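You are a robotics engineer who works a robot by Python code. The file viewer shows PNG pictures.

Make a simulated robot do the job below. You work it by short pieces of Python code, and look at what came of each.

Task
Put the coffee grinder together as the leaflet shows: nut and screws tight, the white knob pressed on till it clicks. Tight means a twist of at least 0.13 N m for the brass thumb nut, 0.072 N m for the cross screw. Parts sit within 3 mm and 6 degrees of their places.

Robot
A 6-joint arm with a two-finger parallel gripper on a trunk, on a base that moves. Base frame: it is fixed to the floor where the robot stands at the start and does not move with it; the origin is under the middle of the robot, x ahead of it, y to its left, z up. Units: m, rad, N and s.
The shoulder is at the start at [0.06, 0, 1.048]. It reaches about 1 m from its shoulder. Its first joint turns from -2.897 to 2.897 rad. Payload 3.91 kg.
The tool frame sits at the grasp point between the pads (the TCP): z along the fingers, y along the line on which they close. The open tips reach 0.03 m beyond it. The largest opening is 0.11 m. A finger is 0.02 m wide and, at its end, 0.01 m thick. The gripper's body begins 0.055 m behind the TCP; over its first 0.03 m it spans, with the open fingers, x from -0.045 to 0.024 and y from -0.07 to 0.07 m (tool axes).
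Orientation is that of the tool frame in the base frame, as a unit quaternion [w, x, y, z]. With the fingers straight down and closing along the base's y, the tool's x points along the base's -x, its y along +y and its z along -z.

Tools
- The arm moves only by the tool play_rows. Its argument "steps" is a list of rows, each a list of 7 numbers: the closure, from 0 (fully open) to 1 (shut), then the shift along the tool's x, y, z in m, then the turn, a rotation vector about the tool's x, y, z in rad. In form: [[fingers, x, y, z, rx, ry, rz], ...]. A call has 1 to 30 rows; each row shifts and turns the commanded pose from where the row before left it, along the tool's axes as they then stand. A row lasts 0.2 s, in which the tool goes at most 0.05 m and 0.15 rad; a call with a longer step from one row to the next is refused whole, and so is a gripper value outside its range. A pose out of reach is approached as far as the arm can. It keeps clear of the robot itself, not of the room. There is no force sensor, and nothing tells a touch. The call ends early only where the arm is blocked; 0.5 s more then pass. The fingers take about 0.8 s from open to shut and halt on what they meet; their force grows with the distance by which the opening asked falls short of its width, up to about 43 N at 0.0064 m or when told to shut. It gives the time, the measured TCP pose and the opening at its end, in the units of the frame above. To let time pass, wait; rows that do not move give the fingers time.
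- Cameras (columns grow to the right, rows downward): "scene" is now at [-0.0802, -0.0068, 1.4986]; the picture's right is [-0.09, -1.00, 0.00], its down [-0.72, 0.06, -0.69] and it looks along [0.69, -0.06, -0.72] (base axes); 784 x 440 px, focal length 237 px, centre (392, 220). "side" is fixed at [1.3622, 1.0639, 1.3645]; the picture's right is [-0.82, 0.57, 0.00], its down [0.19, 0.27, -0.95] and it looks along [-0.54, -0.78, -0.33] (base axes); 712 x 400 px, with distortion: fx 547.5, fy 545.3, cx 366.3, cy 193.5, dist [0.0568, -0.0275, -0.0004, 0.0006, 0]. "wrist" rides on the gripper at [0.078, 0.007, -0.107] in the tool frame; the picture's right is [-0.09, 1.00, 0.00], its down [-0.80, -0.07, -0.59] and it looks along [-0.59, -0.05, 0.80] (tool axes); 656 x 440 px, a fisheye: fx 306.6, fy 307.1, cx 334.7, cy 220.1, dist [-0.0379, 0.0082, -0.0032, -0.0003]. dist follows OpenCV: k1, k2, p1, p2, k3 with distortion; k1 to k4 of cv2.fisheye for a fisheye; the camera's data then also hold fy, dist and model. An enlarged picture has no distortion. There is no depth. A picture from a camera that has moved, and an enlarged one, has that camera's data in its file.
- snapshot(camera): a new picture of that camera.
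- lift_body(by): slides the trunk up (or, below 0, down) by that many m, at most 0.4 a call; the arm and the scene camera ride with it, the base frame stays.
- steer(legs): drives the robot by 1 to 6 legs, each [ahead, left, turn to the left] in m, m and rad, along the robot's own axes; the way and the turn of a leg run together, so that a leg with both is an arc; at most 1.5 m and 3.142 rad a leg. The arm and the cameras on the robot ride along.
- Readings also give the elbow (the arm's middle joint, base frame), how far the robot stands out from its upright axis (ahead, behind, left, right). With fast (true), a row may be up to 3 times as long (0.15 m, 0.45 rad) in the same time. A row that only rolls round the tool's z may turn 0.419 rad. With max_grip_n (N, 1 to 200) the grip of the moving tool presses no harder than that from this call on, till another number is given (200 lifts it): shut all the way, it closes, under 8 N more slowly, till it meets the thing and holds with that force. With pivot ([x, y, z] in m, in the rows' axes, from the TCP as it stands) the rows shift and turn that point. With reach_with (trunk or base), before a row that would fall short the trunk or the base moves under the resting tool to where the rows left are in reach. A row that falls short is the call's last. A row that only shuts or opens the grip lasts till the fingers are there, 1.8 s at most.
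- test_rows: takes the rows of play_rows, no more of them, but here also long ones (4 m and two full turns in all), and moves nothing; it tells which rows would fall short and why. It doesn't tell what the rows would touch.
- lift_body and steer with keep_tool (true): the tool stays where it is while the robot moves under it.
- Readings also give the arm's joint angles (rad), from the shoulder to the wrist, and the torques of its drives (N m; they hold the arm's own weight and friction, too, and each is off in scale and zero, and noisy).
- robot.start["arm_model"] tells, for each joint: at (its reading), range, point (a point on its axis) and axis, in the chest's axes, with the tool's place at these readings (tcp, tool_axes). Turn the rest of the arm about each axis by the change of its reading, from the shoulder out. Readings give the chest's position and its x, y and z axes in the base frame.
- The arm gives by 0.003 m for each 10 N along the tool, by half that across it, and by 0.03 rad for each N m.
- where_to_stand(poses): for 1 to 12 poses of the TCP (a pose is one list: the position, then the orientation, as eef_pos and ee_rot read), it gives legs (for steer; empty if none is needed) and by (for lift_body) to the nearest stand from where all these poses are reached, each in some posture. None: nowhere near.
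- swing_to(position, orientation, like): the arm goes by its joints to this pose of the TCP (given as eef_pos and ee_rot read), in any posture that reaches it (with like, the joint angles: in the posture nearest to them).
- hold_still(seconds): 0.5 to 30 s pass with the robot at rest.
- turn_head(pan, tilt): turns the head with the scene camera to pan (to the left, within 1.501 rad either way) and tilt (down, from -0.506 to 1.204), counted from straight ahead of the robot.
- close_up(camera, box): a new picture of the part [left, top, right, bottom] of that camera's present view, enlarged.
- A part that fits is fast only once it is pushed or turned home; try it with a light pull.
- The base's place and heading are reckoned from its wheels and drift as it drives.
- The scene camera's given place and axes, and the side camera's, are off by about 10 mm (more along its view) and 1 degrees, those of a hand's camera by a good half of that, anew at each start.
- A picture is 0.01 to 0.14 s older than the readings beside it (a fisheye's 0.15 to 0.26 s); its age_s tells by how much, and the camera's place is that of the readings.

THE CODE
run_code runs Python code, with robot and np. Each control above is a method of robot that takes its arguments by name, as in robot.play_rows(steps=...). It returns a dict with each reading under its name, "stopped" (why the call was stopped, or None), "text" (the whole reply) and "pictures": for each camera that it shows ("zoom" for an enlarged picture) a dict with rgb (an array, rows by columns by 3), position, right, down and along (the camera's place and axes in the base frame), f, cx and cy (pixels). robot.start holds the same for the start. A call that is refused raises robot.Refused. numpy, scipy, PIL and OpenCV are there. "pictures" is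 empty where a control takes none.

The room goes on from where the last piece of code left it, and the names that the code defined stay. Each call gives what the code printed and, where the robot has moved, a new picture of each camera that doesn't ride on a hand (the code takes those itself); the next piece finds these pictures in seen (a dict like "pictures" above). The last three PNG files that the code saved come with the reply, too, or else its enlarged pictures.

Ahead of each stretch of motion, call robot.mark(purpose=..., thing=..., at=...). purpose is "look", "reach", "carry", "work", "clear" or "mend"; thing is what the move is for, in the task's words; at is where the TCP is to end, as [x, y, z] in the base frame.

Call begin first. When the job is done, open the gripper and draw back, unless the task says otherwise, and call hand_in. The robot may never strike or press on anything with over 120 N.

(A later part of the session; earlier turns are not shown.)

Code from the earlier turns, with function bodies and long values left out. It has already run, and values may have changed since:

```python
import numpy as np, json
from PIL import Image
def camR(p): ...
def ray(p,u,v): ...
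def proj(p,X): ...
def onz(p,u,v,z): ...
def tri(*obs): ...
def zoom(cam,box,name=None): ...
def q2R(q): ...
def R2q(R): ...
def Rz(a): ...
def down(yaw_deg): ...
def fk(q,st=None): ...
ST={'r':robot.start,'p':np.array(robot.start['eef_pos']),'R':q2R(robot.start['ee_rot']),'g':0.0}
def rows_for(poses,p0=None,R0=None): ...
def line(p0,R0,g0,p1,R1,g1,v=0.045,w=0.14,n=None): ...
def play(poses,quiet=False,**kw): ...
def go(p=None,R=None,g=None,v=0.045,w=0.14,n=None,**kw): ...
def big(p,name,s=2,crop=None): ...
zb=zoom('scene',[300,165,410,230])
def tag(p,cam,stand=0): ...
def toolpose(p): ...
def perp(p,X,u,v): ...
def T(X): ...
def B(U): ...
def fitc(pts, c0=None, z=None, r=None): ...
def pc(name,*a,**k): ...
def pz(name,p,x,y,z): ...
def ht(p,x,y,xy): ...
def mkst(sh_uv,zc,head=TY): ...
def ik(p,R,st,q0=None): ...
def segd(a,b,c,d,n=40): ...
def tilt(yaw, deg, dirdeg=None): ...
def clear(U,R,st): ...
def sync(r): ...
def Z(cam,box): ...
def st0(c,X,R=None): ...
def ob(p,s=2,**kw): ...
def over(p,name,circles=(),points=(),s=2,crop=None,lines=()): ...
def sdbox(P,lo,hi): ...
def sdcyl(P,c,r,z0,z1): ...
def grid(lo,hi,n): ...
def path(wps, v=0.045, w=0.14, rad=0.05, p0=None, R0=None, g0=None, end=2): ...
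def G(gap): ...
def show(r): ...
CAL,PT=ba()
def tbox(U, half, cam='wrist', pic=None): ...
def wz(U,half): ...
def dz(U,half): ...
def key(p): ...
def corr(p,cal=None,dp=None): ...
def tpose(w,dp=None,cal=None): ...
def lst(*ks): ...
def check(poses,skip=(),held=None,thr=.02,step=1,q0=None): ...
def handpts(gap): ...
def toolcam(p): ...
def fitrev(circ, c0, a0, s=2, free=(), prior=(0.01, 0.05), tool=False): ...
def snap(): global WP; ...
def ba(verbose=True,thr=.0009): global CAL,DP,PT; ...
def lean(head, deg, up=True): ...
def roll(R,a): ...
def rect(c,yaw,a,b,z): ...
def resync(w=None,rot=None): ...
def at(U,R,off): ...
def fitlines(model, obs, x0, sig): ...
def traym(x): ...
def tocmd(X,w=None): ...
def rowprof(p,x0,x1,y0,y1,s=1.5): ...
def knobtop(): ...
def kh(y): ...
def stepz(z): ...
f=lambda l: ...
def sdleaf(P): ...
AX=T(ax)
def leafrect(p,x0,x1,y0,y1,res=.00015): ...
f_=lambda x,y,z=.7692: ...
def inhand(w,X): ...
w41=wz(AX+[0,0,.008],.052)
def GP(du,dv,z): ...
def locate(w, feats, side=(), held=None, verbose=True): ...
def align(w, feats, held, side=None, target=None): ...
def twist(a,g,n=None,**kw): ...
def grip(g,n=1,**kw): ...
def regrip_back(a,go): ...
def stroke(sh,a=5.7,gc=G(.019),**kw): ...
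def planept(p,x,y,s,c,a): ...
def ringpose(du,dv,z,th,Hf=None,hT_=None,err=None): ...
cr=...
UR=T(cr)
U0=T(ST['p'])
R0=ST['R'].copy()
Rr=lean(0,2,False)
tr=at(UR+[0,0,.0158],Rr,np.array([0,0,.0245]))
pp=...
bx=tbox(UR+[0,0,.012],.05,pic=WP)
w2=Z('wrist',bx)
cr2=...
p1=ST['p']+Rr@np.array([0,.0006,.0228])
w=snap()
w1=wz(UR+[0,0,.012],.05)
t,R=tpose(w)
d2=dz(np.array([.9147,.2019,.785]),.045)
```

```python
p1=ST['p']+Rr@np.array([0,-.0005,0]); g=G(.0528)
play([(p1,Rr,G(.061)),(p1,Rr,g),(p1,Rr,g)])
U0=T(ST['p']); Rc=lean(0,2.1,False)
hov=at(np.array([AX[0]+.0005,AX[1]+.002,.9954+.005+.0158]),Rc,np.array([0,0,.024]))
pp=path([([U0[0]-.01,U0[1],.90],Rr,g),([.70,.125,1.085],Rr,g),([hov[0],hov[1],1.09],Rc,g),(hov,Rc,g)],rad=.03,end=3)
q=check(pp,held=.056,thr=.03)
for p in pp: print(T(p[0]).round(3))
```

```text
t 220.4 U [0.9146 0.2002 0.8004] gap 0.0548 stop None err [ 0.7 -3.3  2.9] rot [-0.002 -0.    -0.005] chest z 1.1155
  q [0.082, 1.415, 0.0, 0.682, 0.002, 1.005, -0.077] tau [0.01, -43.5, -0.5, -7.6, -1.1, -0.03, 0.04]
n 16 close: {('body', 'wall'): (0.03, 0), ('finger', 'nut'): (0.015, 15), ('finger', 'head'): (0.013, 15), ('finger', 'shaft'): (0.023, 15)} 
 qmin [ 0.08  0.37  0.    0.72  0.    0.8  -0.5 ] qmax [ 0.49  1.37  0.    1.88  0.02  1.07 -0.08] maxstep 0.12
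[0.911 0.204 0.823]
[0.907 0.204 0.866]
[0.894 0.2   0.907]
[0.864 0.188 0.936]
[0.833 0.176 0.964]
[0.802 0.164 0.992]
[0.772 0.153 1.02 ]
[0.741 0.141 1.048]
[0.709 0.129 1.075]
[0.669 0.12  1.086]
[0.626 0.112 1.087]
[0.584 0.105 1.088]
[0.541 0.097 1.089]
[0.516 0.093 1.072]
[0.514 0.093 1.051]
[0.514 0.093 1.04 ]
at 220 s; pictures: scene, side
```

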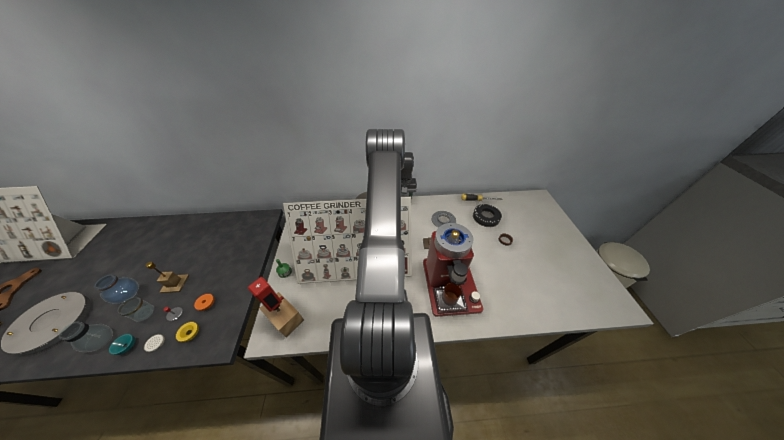

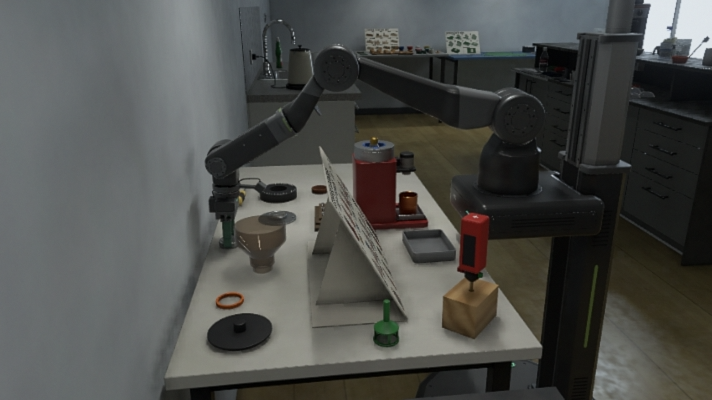

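```python
robot.mark(purpose='carry',thing='ring burr',at=B(hov).tolist())
play(pp)
w=snap(); w1=wz(AX+[0,0,.0],.065); over(w1,'a.png',points=[PT['hB'],PT['hL'],PT['hR']],s=1.5)
d1=dz(AX+[0,0,.012],.042); big(d1,'b.png',1.6)
```

```text
t 224.2 U [0.5135 0.0902 1.0433] gap 0.0548 stop None err [-0.7 -2.5  3.1] rot [-0.002  0.001 -0.005] chest z 1.1153
  q [0.49, 0.436, 0.0, 1.866, 0.021, 0.806, -0.499] tau [-0.46, -20.37, -0.28, -6.62, -0.91, -0.01, 0.04]
tcp est [0.5143 0.0896 1.042 ] read-cam [-1.6  1.2  2.6] est-cmd [ 0.1 -3.1  1.8] rot [-0.0013  0.003  -0.0071]
at 224 s; pictures: scene, side, a.png, b.png
```

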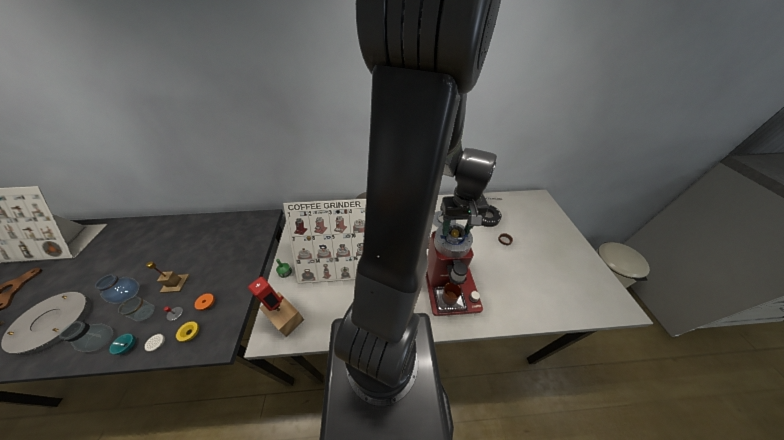

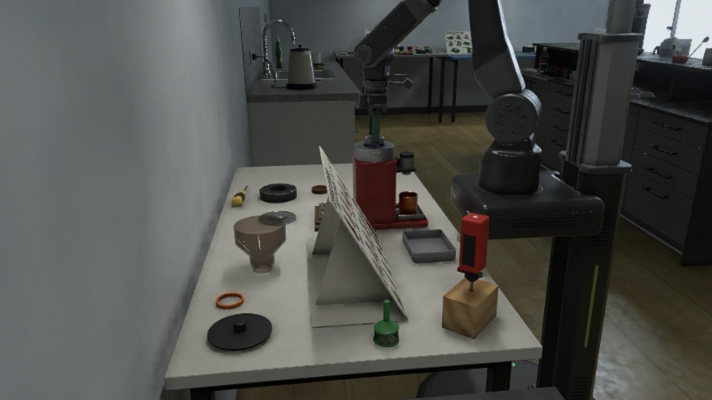

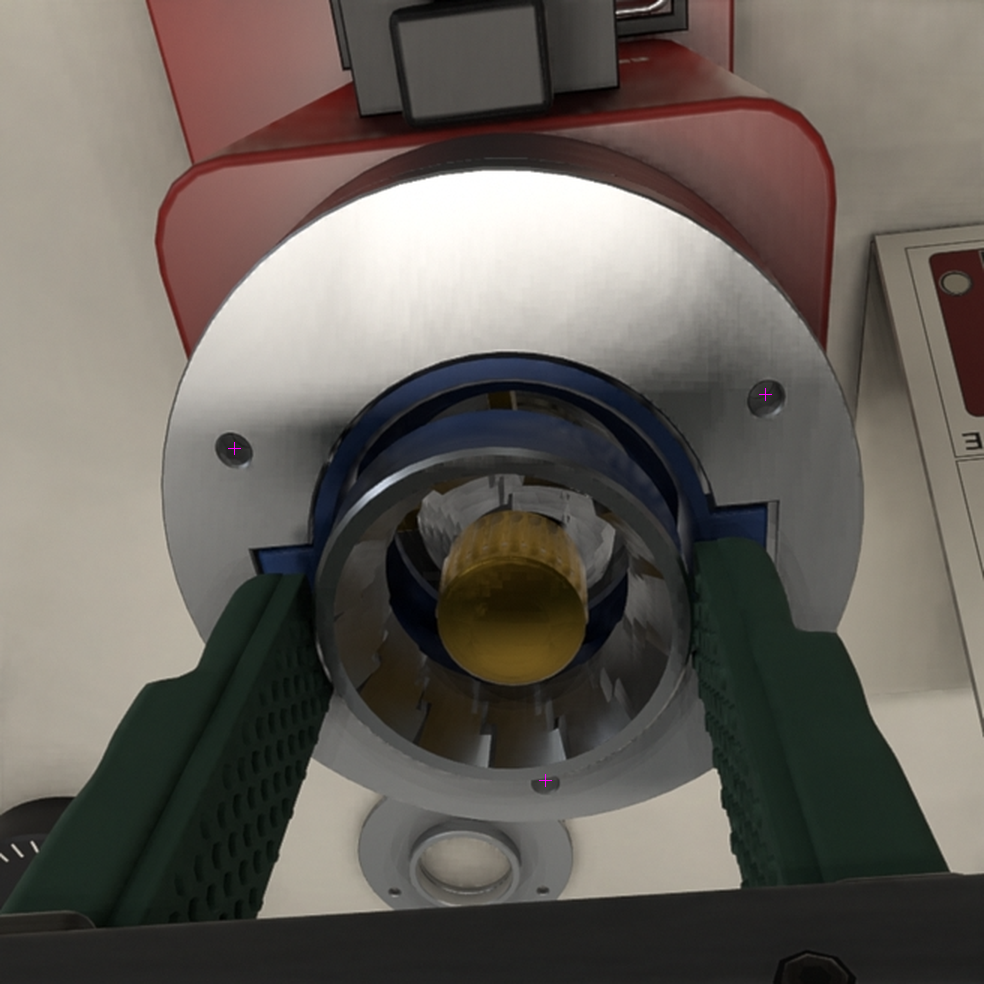

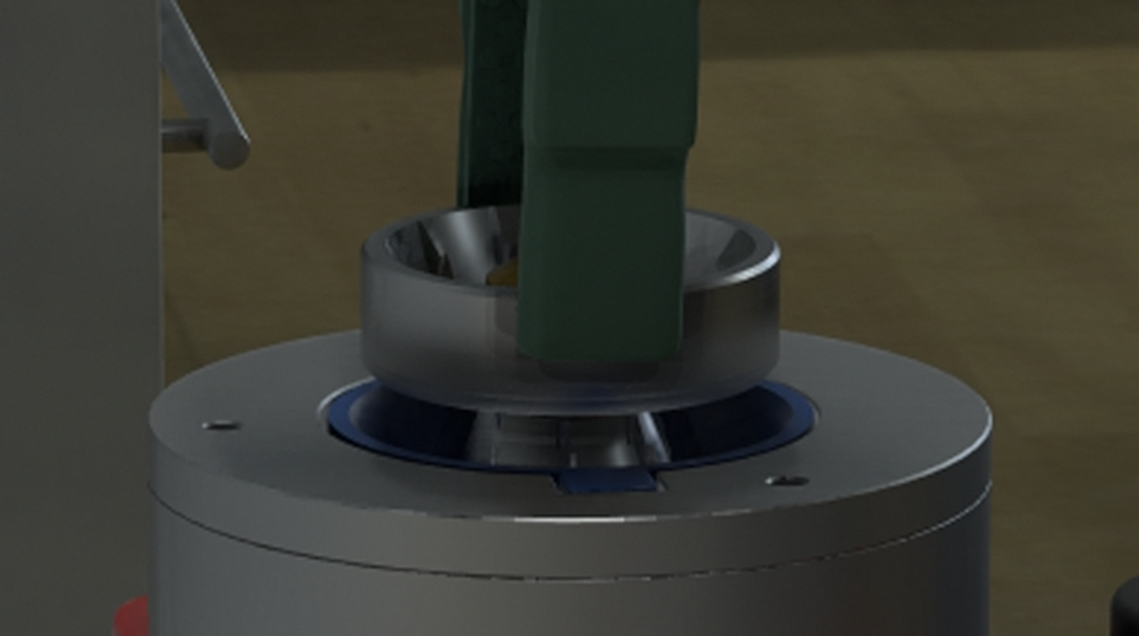

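```python
locate(w,[(w1,1.5,'hR',(234,450.5)),(w1,1.5,'hL',(766.5,398))])
t,R=tpose(w)
cb,ab,hrb=fitrev([[w1,.0158,.028,[(313,605),(330,530),(400,470),(500,447),(600,466),(665,522),(693,595),(680,690),(600,765),(400,750),(335,688)]],
   [d1,.0145,.028,[(361,255),(780,255),(400,222),(740,222)],1.6],[d1,.006,.028,[(361,320),(780,320)],1.6],[d1,.001,.0272,[(560,417),(450,405),(690,405)],1.6]],t+R@np.array([0,0,.04]),[0,0,1],s=1.5,prior=(np.array([.003,.003,.003]),.02))
print('off',(T(cb)-AX)*1000,'top',(T(cb+ab*.0158)-AX)*1000, inhand(w,cb+ab*.0158))
cq,aq,_=fitrev([[w1,0,.0322,[(318,520),(345,437),(420,377),(510,355),(600,376),(670,430),(703,495)]],[w1,0,.0293,[(345,490),(380,428),(440,392),(510,381),(590,397),(650,442),(677,500)]],[d1,0,.0322,[(328,415),(814,415)],1.6]],GP(0,0,.9948),[0,0,1],s=1.5,prior=(np.array([.002,.002,.0003]),.002))
print('blue off',(T(cq)-AX)*1000)
over(w1,'a.png',circles=[(cb+ab*.0158,.028),(cb,.028),(cq,.0293)],s=1.5)
```

```text
res(sig) [ 0.1  0.2 -0.1 -0.2] est-cmd [-0.2 -3.1  1.3]
c [0.5143 0.0895 1.0015] +- [0.   0.1  0.09] axis [0.0122 0.0345 0.9993] h,r [[0.0158, 0.028], [0.0145, 0.028], [0.006, 0.028], [0.001, 0.0272]] rms px 1.94
off [-0.2534 -1.1679  6.0416] top [-0.0611 -0.6222 21.831 ] (array([0.0003, 0.0005, 0.0243]), array([-0.0336, -0.0013, -0.9995]))
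c [0.5147 0.0903 0.9946] +- [0.08 0.09 0.23] axis [ 0.0003 -0.0003  1.    ] h,r [[0.0, 0.0322], [0.0, 0.0293], [0.0, 0.0322]] rms px 2.02
blue off [ 0.1288 -0.3706 -0.8364]
at 224 s; pictures: a.png
```

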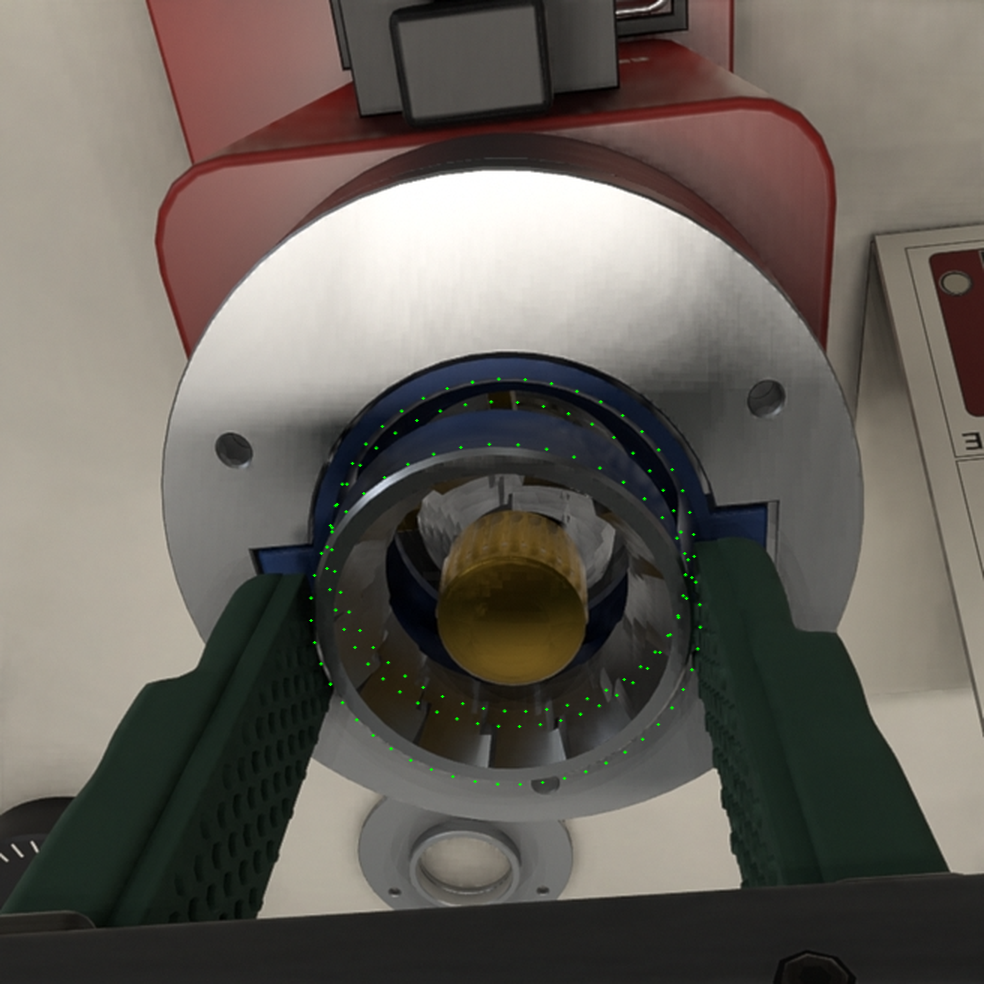

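```python
P0=ST['p'].copy(); dl=B([0,.0001,0])
play([(P0+dl+[0,0,-z],Rc,g) for z in (.002,.005,.008,.011,.013,.0143)])
w=snap(); w1=wz(AX+[0,0,.0],.065); over(w1,'a.png',points=[PT['hB'],PT['hL'],PT['hR']],s=1.5)
d1=dz(AX+[0,0,.012],.042); big(d1,'b.png',1.6)
```

```text
t 225.7 U [0.5137 0.0905 1.0274] gap 0.0548 stop None err [-0.4 -2.2  1.5] rot [-0.002  0.001 -0.005] chest z 1.1153
  q [0.489, 0.466, 0.0, 1.88, 0.021, 0.761, -0.499] tau [0.26, -19.71, -0.38, -6.03, -0.79, -0.11, -0.06]
tcp est [0.5138 0.0904 1.0273] read-cam [-0.2  0.4  0.3] est-cmd [-0.4 -2.4  1.4] rot [-0.0025  0.001  -0.005 ]
at 226 s; pictures: scene, side, a.png, b.png
```

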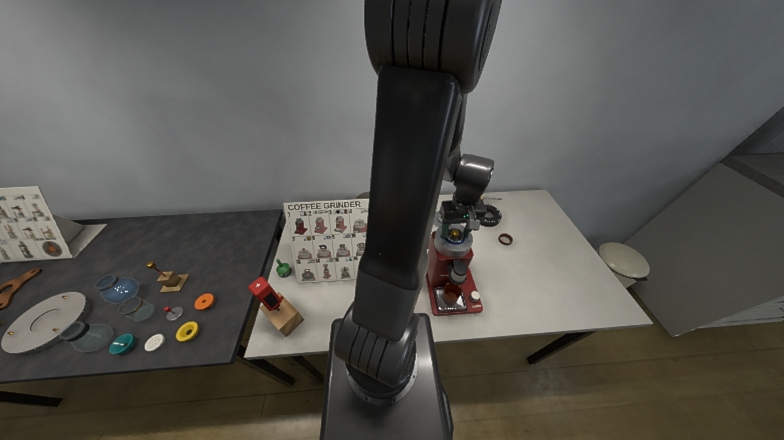

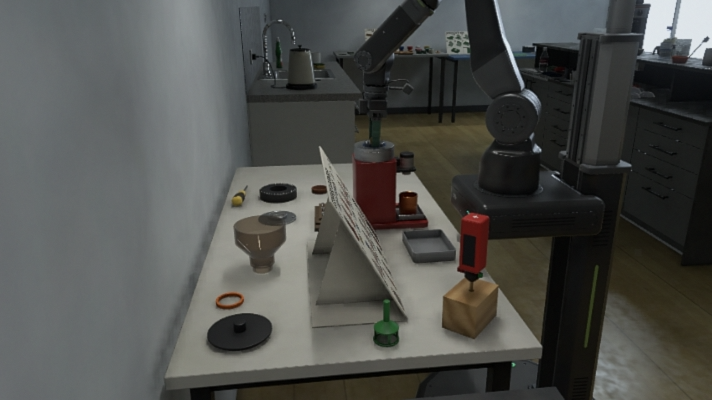

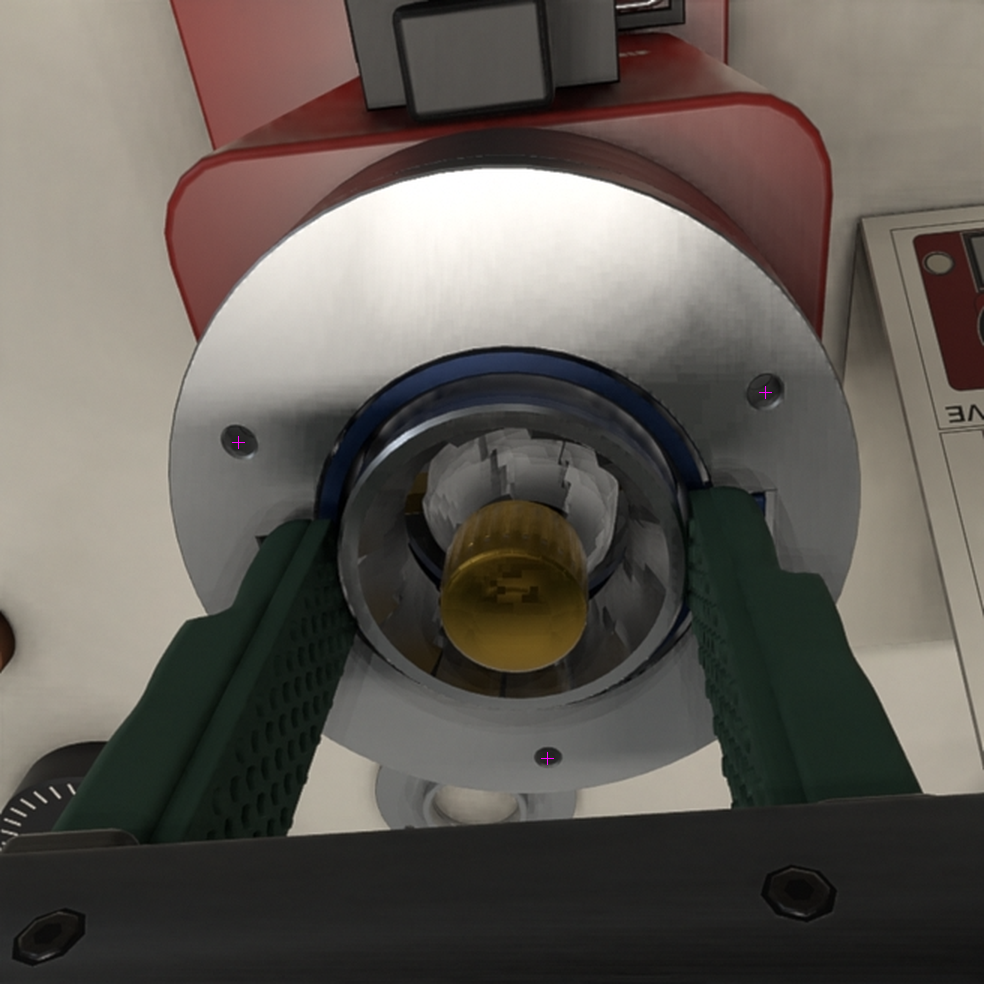

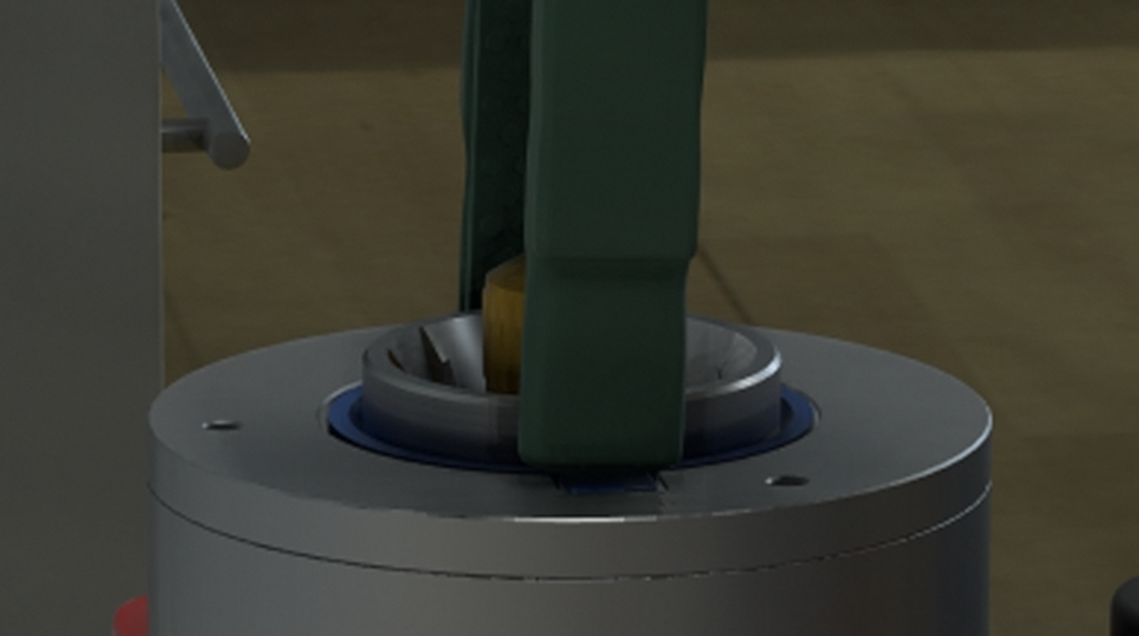

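```python
robot.mark(purpose='clear',thing='ring burr',at=(ST['p']+[0,0,.05]).tolist())
play([(ST['p']+[0,0,-.001],ST['R'],g)]+[(ST['p']+[0,0,-.001],ST['R'],G(.062))]*3)
w=snap(); w1=wz(AX+[0,0,.0],.065); big(w1,'a.png',1.5)
d2=dz(np.array([.796,.025,.77]),.05); big(d2,'b.png',1.6)
import os; print(sorted(os.listdir('.')))
```

```text
t 226.9 U [0.5134 0.088  1.027 ] gap 0.0621 stop None err [-0.8 -4.8  2.1] rot [-0.002  0.001 -0.003] chest z 1.1153
  q [0.49, 0.471, 0.0, 1.876, 0.023, 0.763, -0.503] tau [-0.49, -18.29, -0.44, -5.24, -0.67, -0.09, 0.02]
tcp est [0.5141 0.0883 1.0264] read-cam [-1.4 -0.5  1.2] est-cmd [-0.1 -4.5  1.5] rot [ 0.0011  0.0019 -0.0055]
['.link', '.mark', '.new', '.shown', 'a.png', 'b.png', 'c.png', 'now.json', 'pics', 'printed.txt', 'w.png']
at 227 s; pictures: scene, side, a.png, b.png
```

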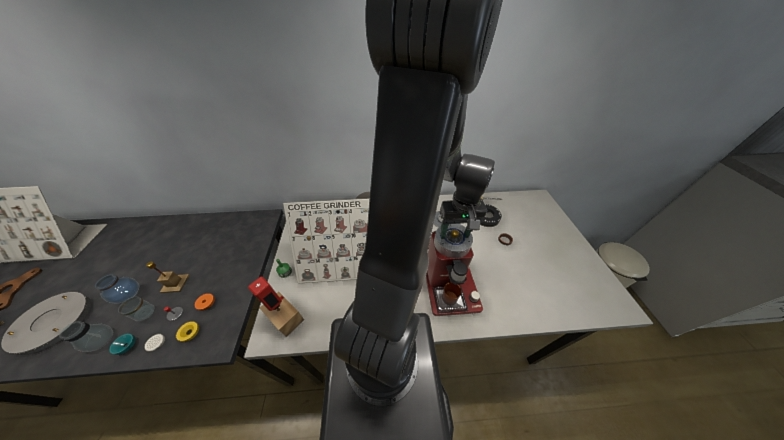

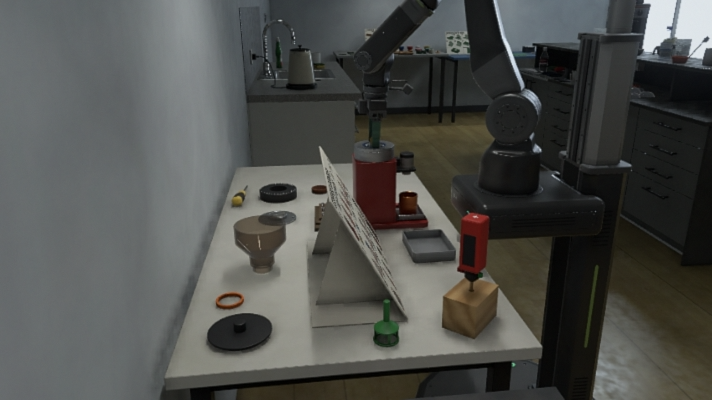

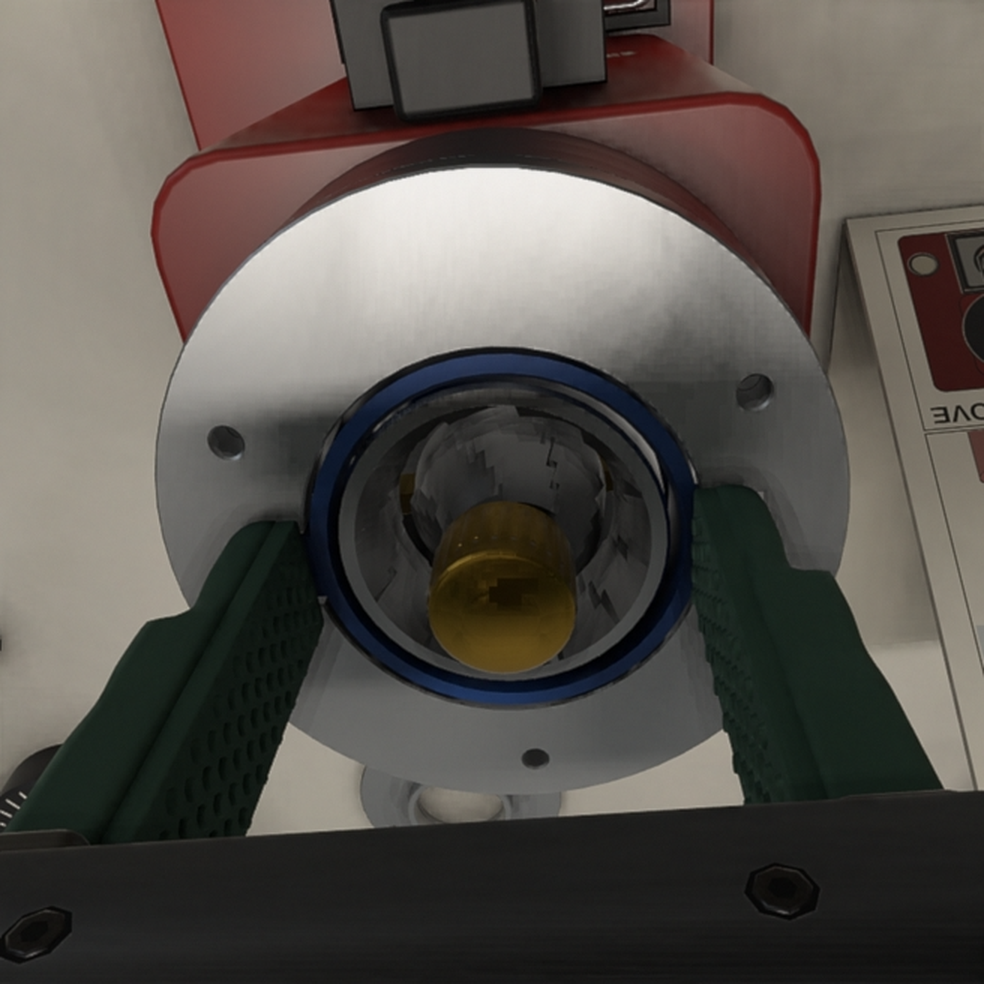

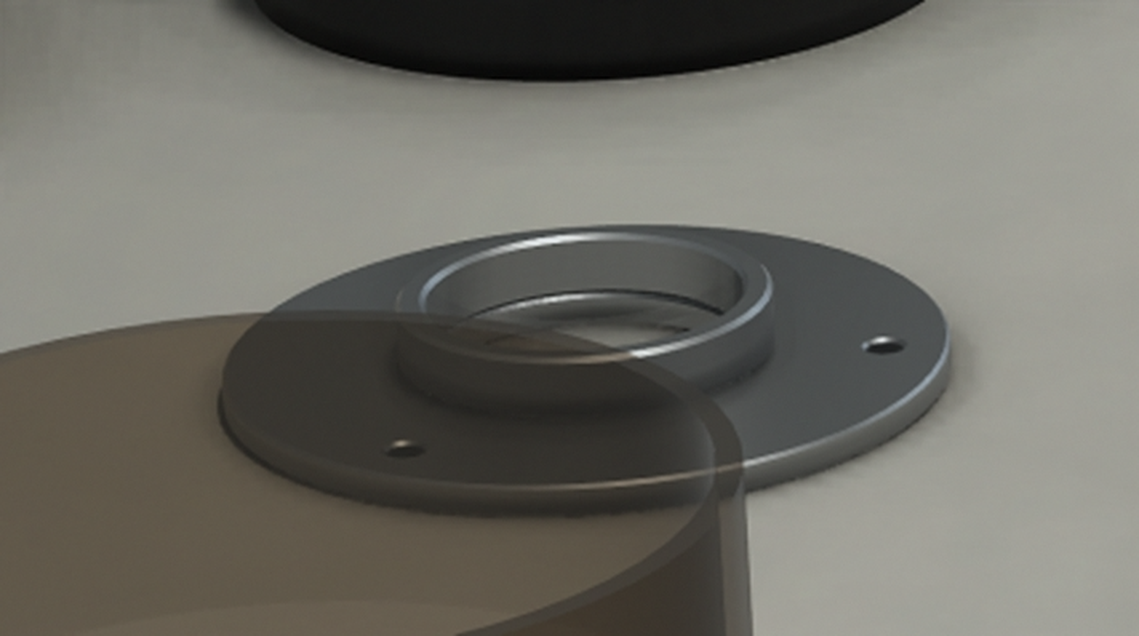

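```python
s=1.6
cp,ap,hrp=fitrev([[d2,0,.056,[(240,450),(330,496),(450,513),(560,515),(680,504),(800,475),(900,430)]],[d2,.0045,.056,[(222,388),(260,310),(350,266),(480,234),(620,224),(760,235),(880,268),(950,335),(900,410),(780,460),(600,485),(450,485),(300,455)]],
  [d2,.0135,.0285,[(396,302),(440,256),(520,234),(600,229),(700,240),(773,282),(720,338),(600,362),(480,358),(420,338)]],[d2,.0135,.025,[(421,302),(460,262),(530,244),(600,240),(690,250),(750,285),(700,334),(600,352),(490,348)]],[d2,.0045,.0285,[(774,345),(400,368),(560,416),(680,403)]]],B([.796,.025,.76]),[0,0,1],s=s,free=[(0,'r'),(1,'h'),(1,'r'),(2,'h'),(2,'r'),(3,'h'),(3,'r')],prior=(np.array([.005,.005,.0002]),.002))
UP=T(cp); q=corr(d2)
for x,y in [(404,448),(883,345)]:
    X=T(onz(q,x/s,y/s,.76+hrp[1][0]))-UP; print(X, np.hypot(*X[:2]), np.degrees(np.arctan2(X[1],X[0])))
d1=dz(AX+[0,0,.012],.042); big(d1,'b.png',1.6)
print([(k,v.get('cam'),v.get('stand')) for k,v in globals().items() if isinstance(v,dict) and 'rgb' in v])
```

```text
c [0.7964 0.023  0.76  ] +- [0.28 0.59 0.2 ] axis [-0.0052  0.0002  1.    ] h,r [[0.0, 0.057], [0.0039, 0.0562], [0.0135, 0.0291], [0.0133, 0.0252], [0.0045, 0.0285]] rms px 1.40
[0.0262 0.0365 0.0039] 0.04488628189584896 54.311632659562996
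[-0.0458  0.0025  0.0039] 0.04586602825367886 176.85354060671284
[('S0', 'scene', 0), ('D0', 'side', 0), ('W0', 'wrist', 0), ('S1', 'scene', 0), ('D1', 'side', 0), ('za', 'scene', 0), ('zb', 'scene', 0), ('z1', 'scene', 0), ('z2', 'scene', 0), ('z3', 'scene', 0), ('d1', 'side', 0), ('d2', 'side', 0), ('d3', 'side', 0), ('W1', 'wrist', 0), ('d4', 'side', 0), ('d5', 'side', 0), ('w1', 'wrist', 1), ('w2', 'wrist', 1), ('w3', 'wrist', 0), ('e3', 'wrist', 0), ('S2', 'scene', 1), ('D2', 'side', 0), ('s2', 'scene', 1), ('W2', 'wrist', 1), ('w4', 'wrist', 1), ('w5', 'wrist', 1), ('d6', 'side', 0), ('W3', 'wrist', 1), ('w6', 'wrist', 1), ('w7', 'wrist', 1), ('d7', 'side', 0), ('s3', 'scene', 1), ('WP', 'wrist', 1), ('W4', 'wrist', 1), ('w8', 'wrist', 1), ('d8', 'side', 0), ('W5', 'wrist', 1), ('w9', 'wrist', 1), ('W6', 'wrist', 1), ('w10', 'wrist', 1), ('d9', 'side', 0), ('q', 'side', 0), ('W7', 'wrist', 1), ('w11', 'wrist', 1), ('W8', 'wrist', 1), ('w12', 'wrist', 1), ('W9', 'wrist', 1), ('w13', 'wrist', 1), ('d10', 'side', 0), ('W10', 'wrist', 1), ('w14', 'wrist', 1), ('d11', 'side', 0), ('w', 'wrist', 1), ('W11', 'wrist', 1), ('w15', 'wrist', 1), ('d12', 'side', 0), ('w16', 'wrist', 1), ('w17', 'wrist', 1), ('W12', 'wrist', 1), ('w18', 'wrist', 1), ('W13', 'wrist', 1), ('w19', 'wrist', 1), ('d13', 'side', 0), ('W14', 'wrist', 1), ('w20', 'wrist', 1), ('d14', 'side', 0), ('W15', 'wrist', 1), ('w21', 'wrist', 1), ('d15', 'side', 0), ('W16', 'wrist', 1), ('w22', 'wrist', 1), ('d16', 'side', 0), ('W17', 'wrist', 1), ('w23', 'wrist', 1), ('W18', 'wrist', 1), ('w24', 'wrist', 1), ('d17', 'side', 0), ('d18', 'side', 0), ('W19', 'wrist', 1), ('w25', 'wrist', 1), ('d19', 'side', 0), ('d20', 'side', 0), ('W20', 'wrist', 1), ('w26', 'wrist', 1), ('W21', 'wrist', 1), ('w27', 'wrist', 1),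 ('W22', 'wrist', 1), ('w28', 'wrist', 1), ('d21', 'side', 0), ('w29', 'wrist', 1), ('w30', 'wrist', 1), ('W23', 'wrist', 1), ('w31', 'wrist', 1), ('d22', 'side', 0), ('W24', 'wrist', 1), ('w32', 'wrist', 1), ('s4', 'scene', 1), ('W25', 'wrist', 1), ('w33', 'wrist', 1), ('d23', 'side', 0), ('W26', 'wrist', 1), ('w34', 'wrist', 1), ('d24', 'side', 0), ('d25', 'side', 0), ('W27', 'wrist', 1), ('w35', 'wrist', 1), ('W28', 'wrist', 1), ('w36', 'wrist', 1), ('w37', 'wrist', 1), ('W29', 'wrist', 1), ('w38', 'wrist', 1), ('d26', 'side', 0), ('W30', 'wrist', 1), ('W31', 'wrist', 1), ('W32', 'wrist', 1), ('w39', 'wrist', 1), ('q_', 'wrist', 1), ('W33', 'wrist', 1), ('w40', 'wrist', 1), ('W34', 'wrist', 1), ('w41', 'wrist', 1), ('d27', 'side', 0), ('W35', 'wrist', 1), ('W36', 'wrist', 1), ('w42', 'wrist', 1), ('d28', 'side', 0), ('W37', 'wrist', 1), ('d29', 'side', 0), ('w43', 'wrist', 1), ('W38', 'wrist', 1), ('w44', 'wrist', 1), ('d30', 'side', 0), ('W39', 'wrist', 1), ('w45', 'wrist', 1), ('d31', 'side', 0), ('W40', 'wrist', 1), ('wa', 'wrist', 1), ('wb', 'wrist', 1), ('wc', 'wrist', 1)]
at 227 s; pictures: b.png
```

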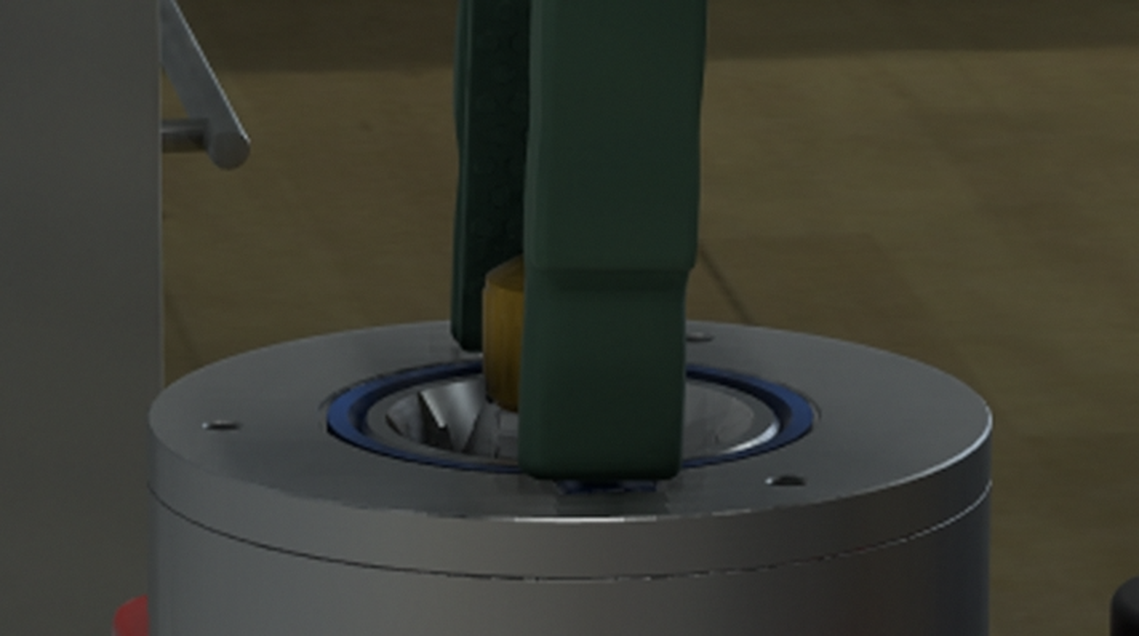

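```python
best=[]
for k,v in list(globals().items()):
    if isinstance(v,dict) and 'rgb' in v and 'cam' in v and v['cam']!='side' and k not in('q','q_','w','WP'):
        try:
            qq=corr(v); e1=PT['lfTR']-PT['lfTL']; e2=PT['lfBL']-PT['lfTL']
            out=[]
            for a,b in [(.6,.55),(.75,.55),(.9,.55),(.1,.85),(.3,.85),(.5,.85)]:
                X=PT['lfTL']+a*e1+b*e2; uv=proj(qq,np.array([X,X+e1*.01,X+e2*.01])); H,W=v['rgb'].shape[:2]
                ok=(X-qq['position'])@qq['along']>0 and 0<uv[0,0]<W and 0<uv[0,1]<H
                out.append(round(min(np.linalg.norm(uv[1]-uv[0])/np.linalg.norm(e1),np.linalg.norm(uv[2]-uv[0])/np.linalg.norm(e2))*.1,1) if ok else 0)
            if max(out)>1: best.append((k,out))
        except Exception as e: pass
print(best); print(np.linalg.norm(e1),np.linalg.norm(e2))
```

```text
[('za', [np.float64(1.5), np.float64(1.6), np.float64(1.6), np.float64(1.3), 0, 0]), ('zb', [np.float64(1.5), np.float64(1.6), np.float64(1.6), np.float64(1.3), np.float64(1.4), np.float64(1.5)]), ('z1', [0, 0, np.float64(1.6), 0, 0, 0]), ('w41', [0, np.float64(1.9), np.float64(2.1), 0, 0, 0])]
0.41880784153853734 0.2998935963936009
at 227 s; pictures: none, as the robot has not moved
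```

```python
Image.fromarray(leafrect(zb,0,.419,0,.30,res=.0003)).save('a.png')
Image.fromarray(leafrect(w41,.25,.419,.11,.22,res=.00014)).save('b.png')
```

```text
at 227 s; pictures: a.png, b.png
```

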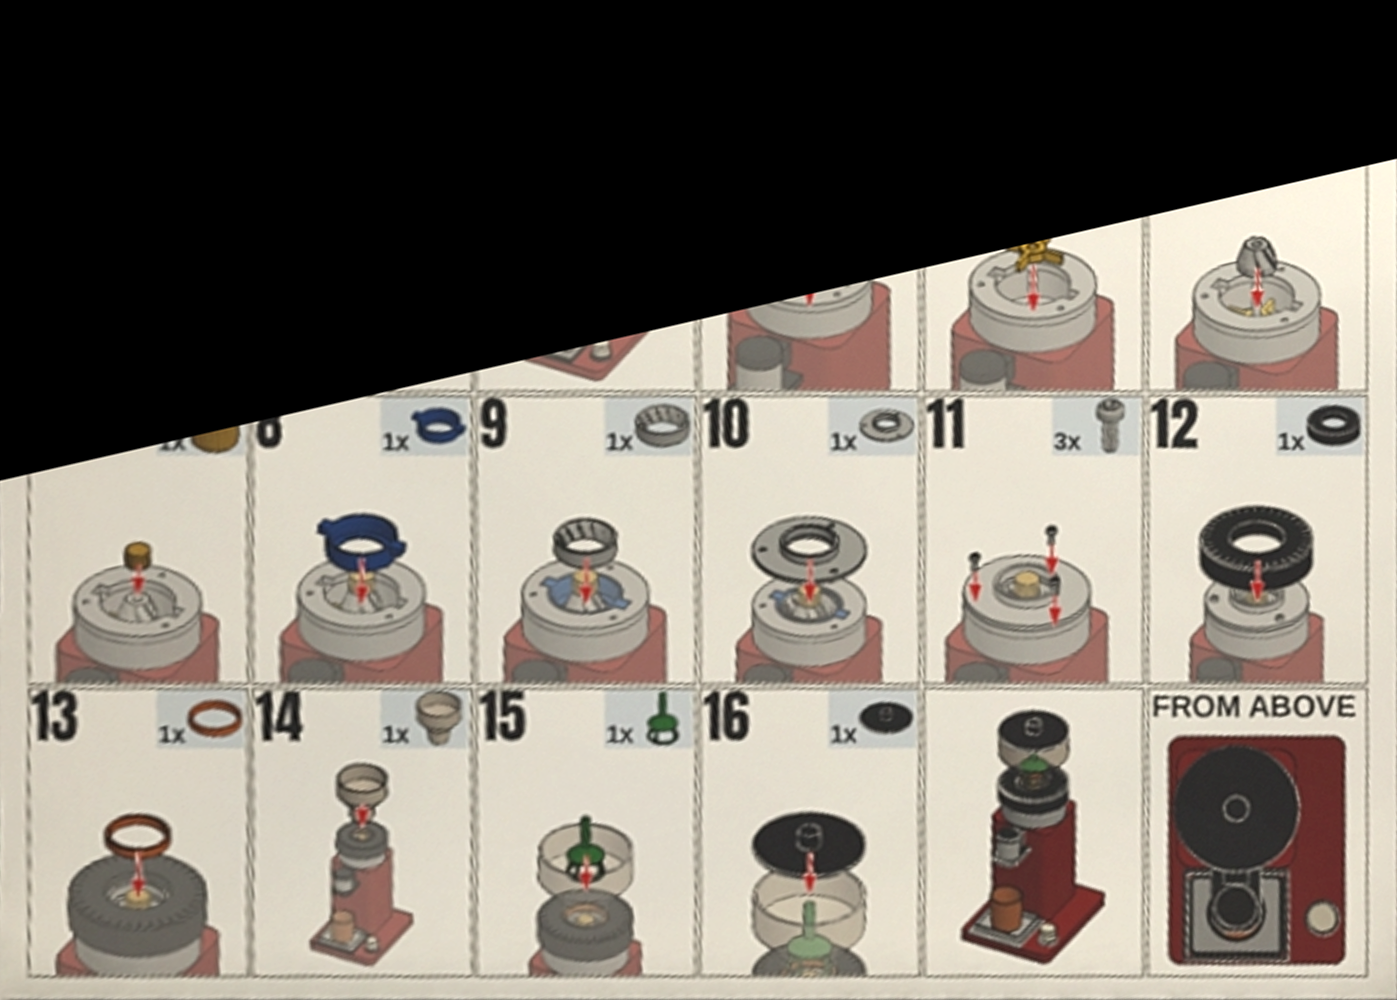

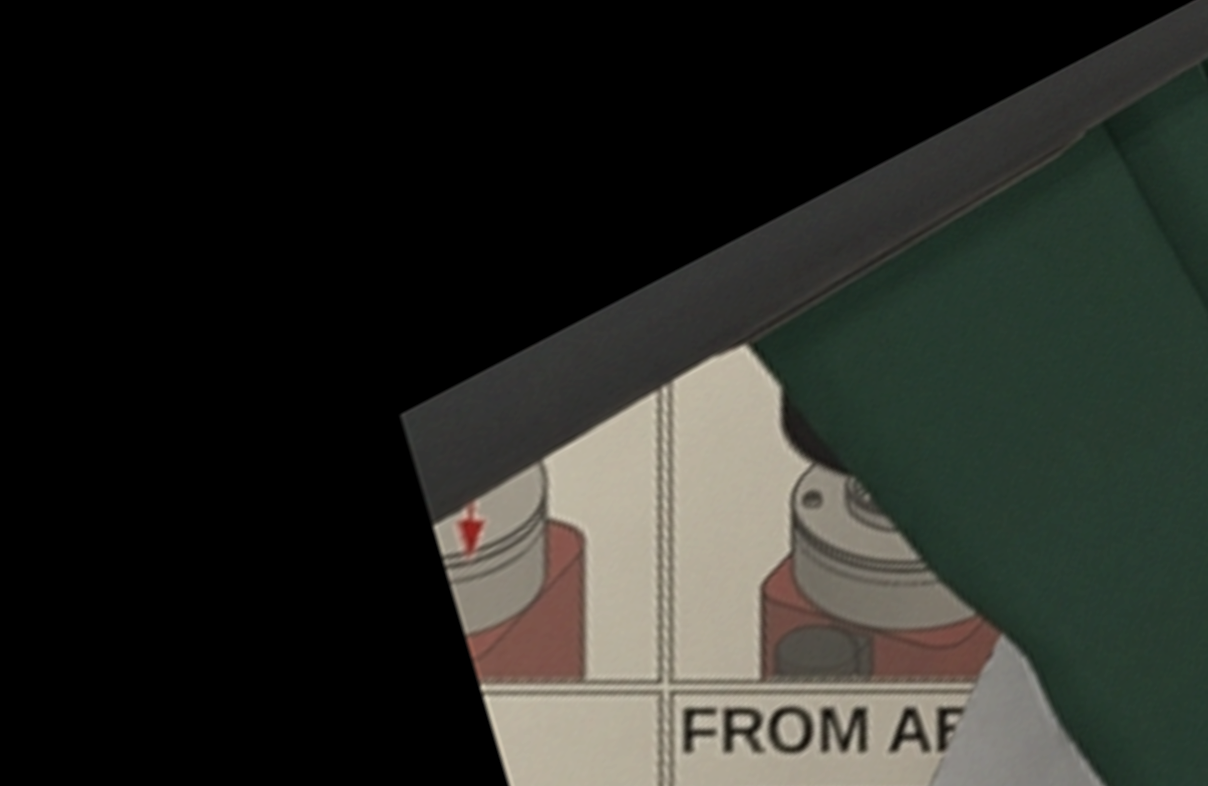

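```python
U0=T(ST['p']); R0=ST['R'].copy(); Rp=tilt(55.2,0)
tp=np.array([.7964,.024,.76+.004+.0015+.03])
pp=path([([U0[0],U0[1],1.075],R0,G(.064)),([.62,.065,1.08],tilt(25,0),G(.072)),([.78,.03,.96],Rp,G(.072)),(tp+[0,0.003,.02],Rp,G(.072))],rad=.04,end=3)
q=check(pp,thr=.035); check(path([(tp,Rp,G(.069))],p0=pp[-1][0],R0=Rp),q0=q,thr=.035)
```

```text
n 14 close: {('finger', 'head'): (0.024, 0), ('finger', 'shaft'): (0.029, 0), ('finger', 'nut'): (0.019, 0), ('finger', 'table'): (0.024, 13)} 
 qmin [ 0.37  0.41  0.    0.95 -0.    0.83 -1.33] qmax [ 0.48  1.29  0.    1.86  0.02  1.05 -0.5 ] maxstep 0.11
n 1 close: {('finger', 'table'): (0.004, 0)} 
 qmin [ 0.37  1.33  0.    0.93 -0.    0.89 -1.33] qmax [ 0.37  1.33  0.    0.93 -0.    0.89 -1.33] maxstep 0
at 227 s; pictures: none, as the robot has not moved
```

```python
robot.mark(purpose='reach',thing='top plate',at=B(tp).tolist())
play(pp)
w=snap(); w1=wz(UP+[0,0,.005],.068)
over(w1,'a.png',circles=[(cp+[0,0,.004],.056),(cp+[0,0,.0135],.029)],s=1.5)
w2=wz(np.array([.6608,.025,.785]),.06); big(w2,'b.png',1.5)
```

```text
t 230.3 U [0.7973 0.0232 0.8165] gap 0.0718 stop None err [ 0.9 -3.8  1. ] rot [0.    0.    0.003] chest z 1.1156
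  q [0.372, 1.29, 0.0, 0.937, 0.0, 0.913, -1.337] tau [-0.48, -41.23, -0.2, -6.69, -0.9, -0.07, 0.03]
tcp est [0.798  0.0234 0.8161] read-cam [-1.4 -0.4  0.8] est-cmd [ 1.6 -3.6  0.6] rot [-0.0001 -0.0003 -0.0006]
at 230 s; pictures: scene, side, a.png, b.png
```

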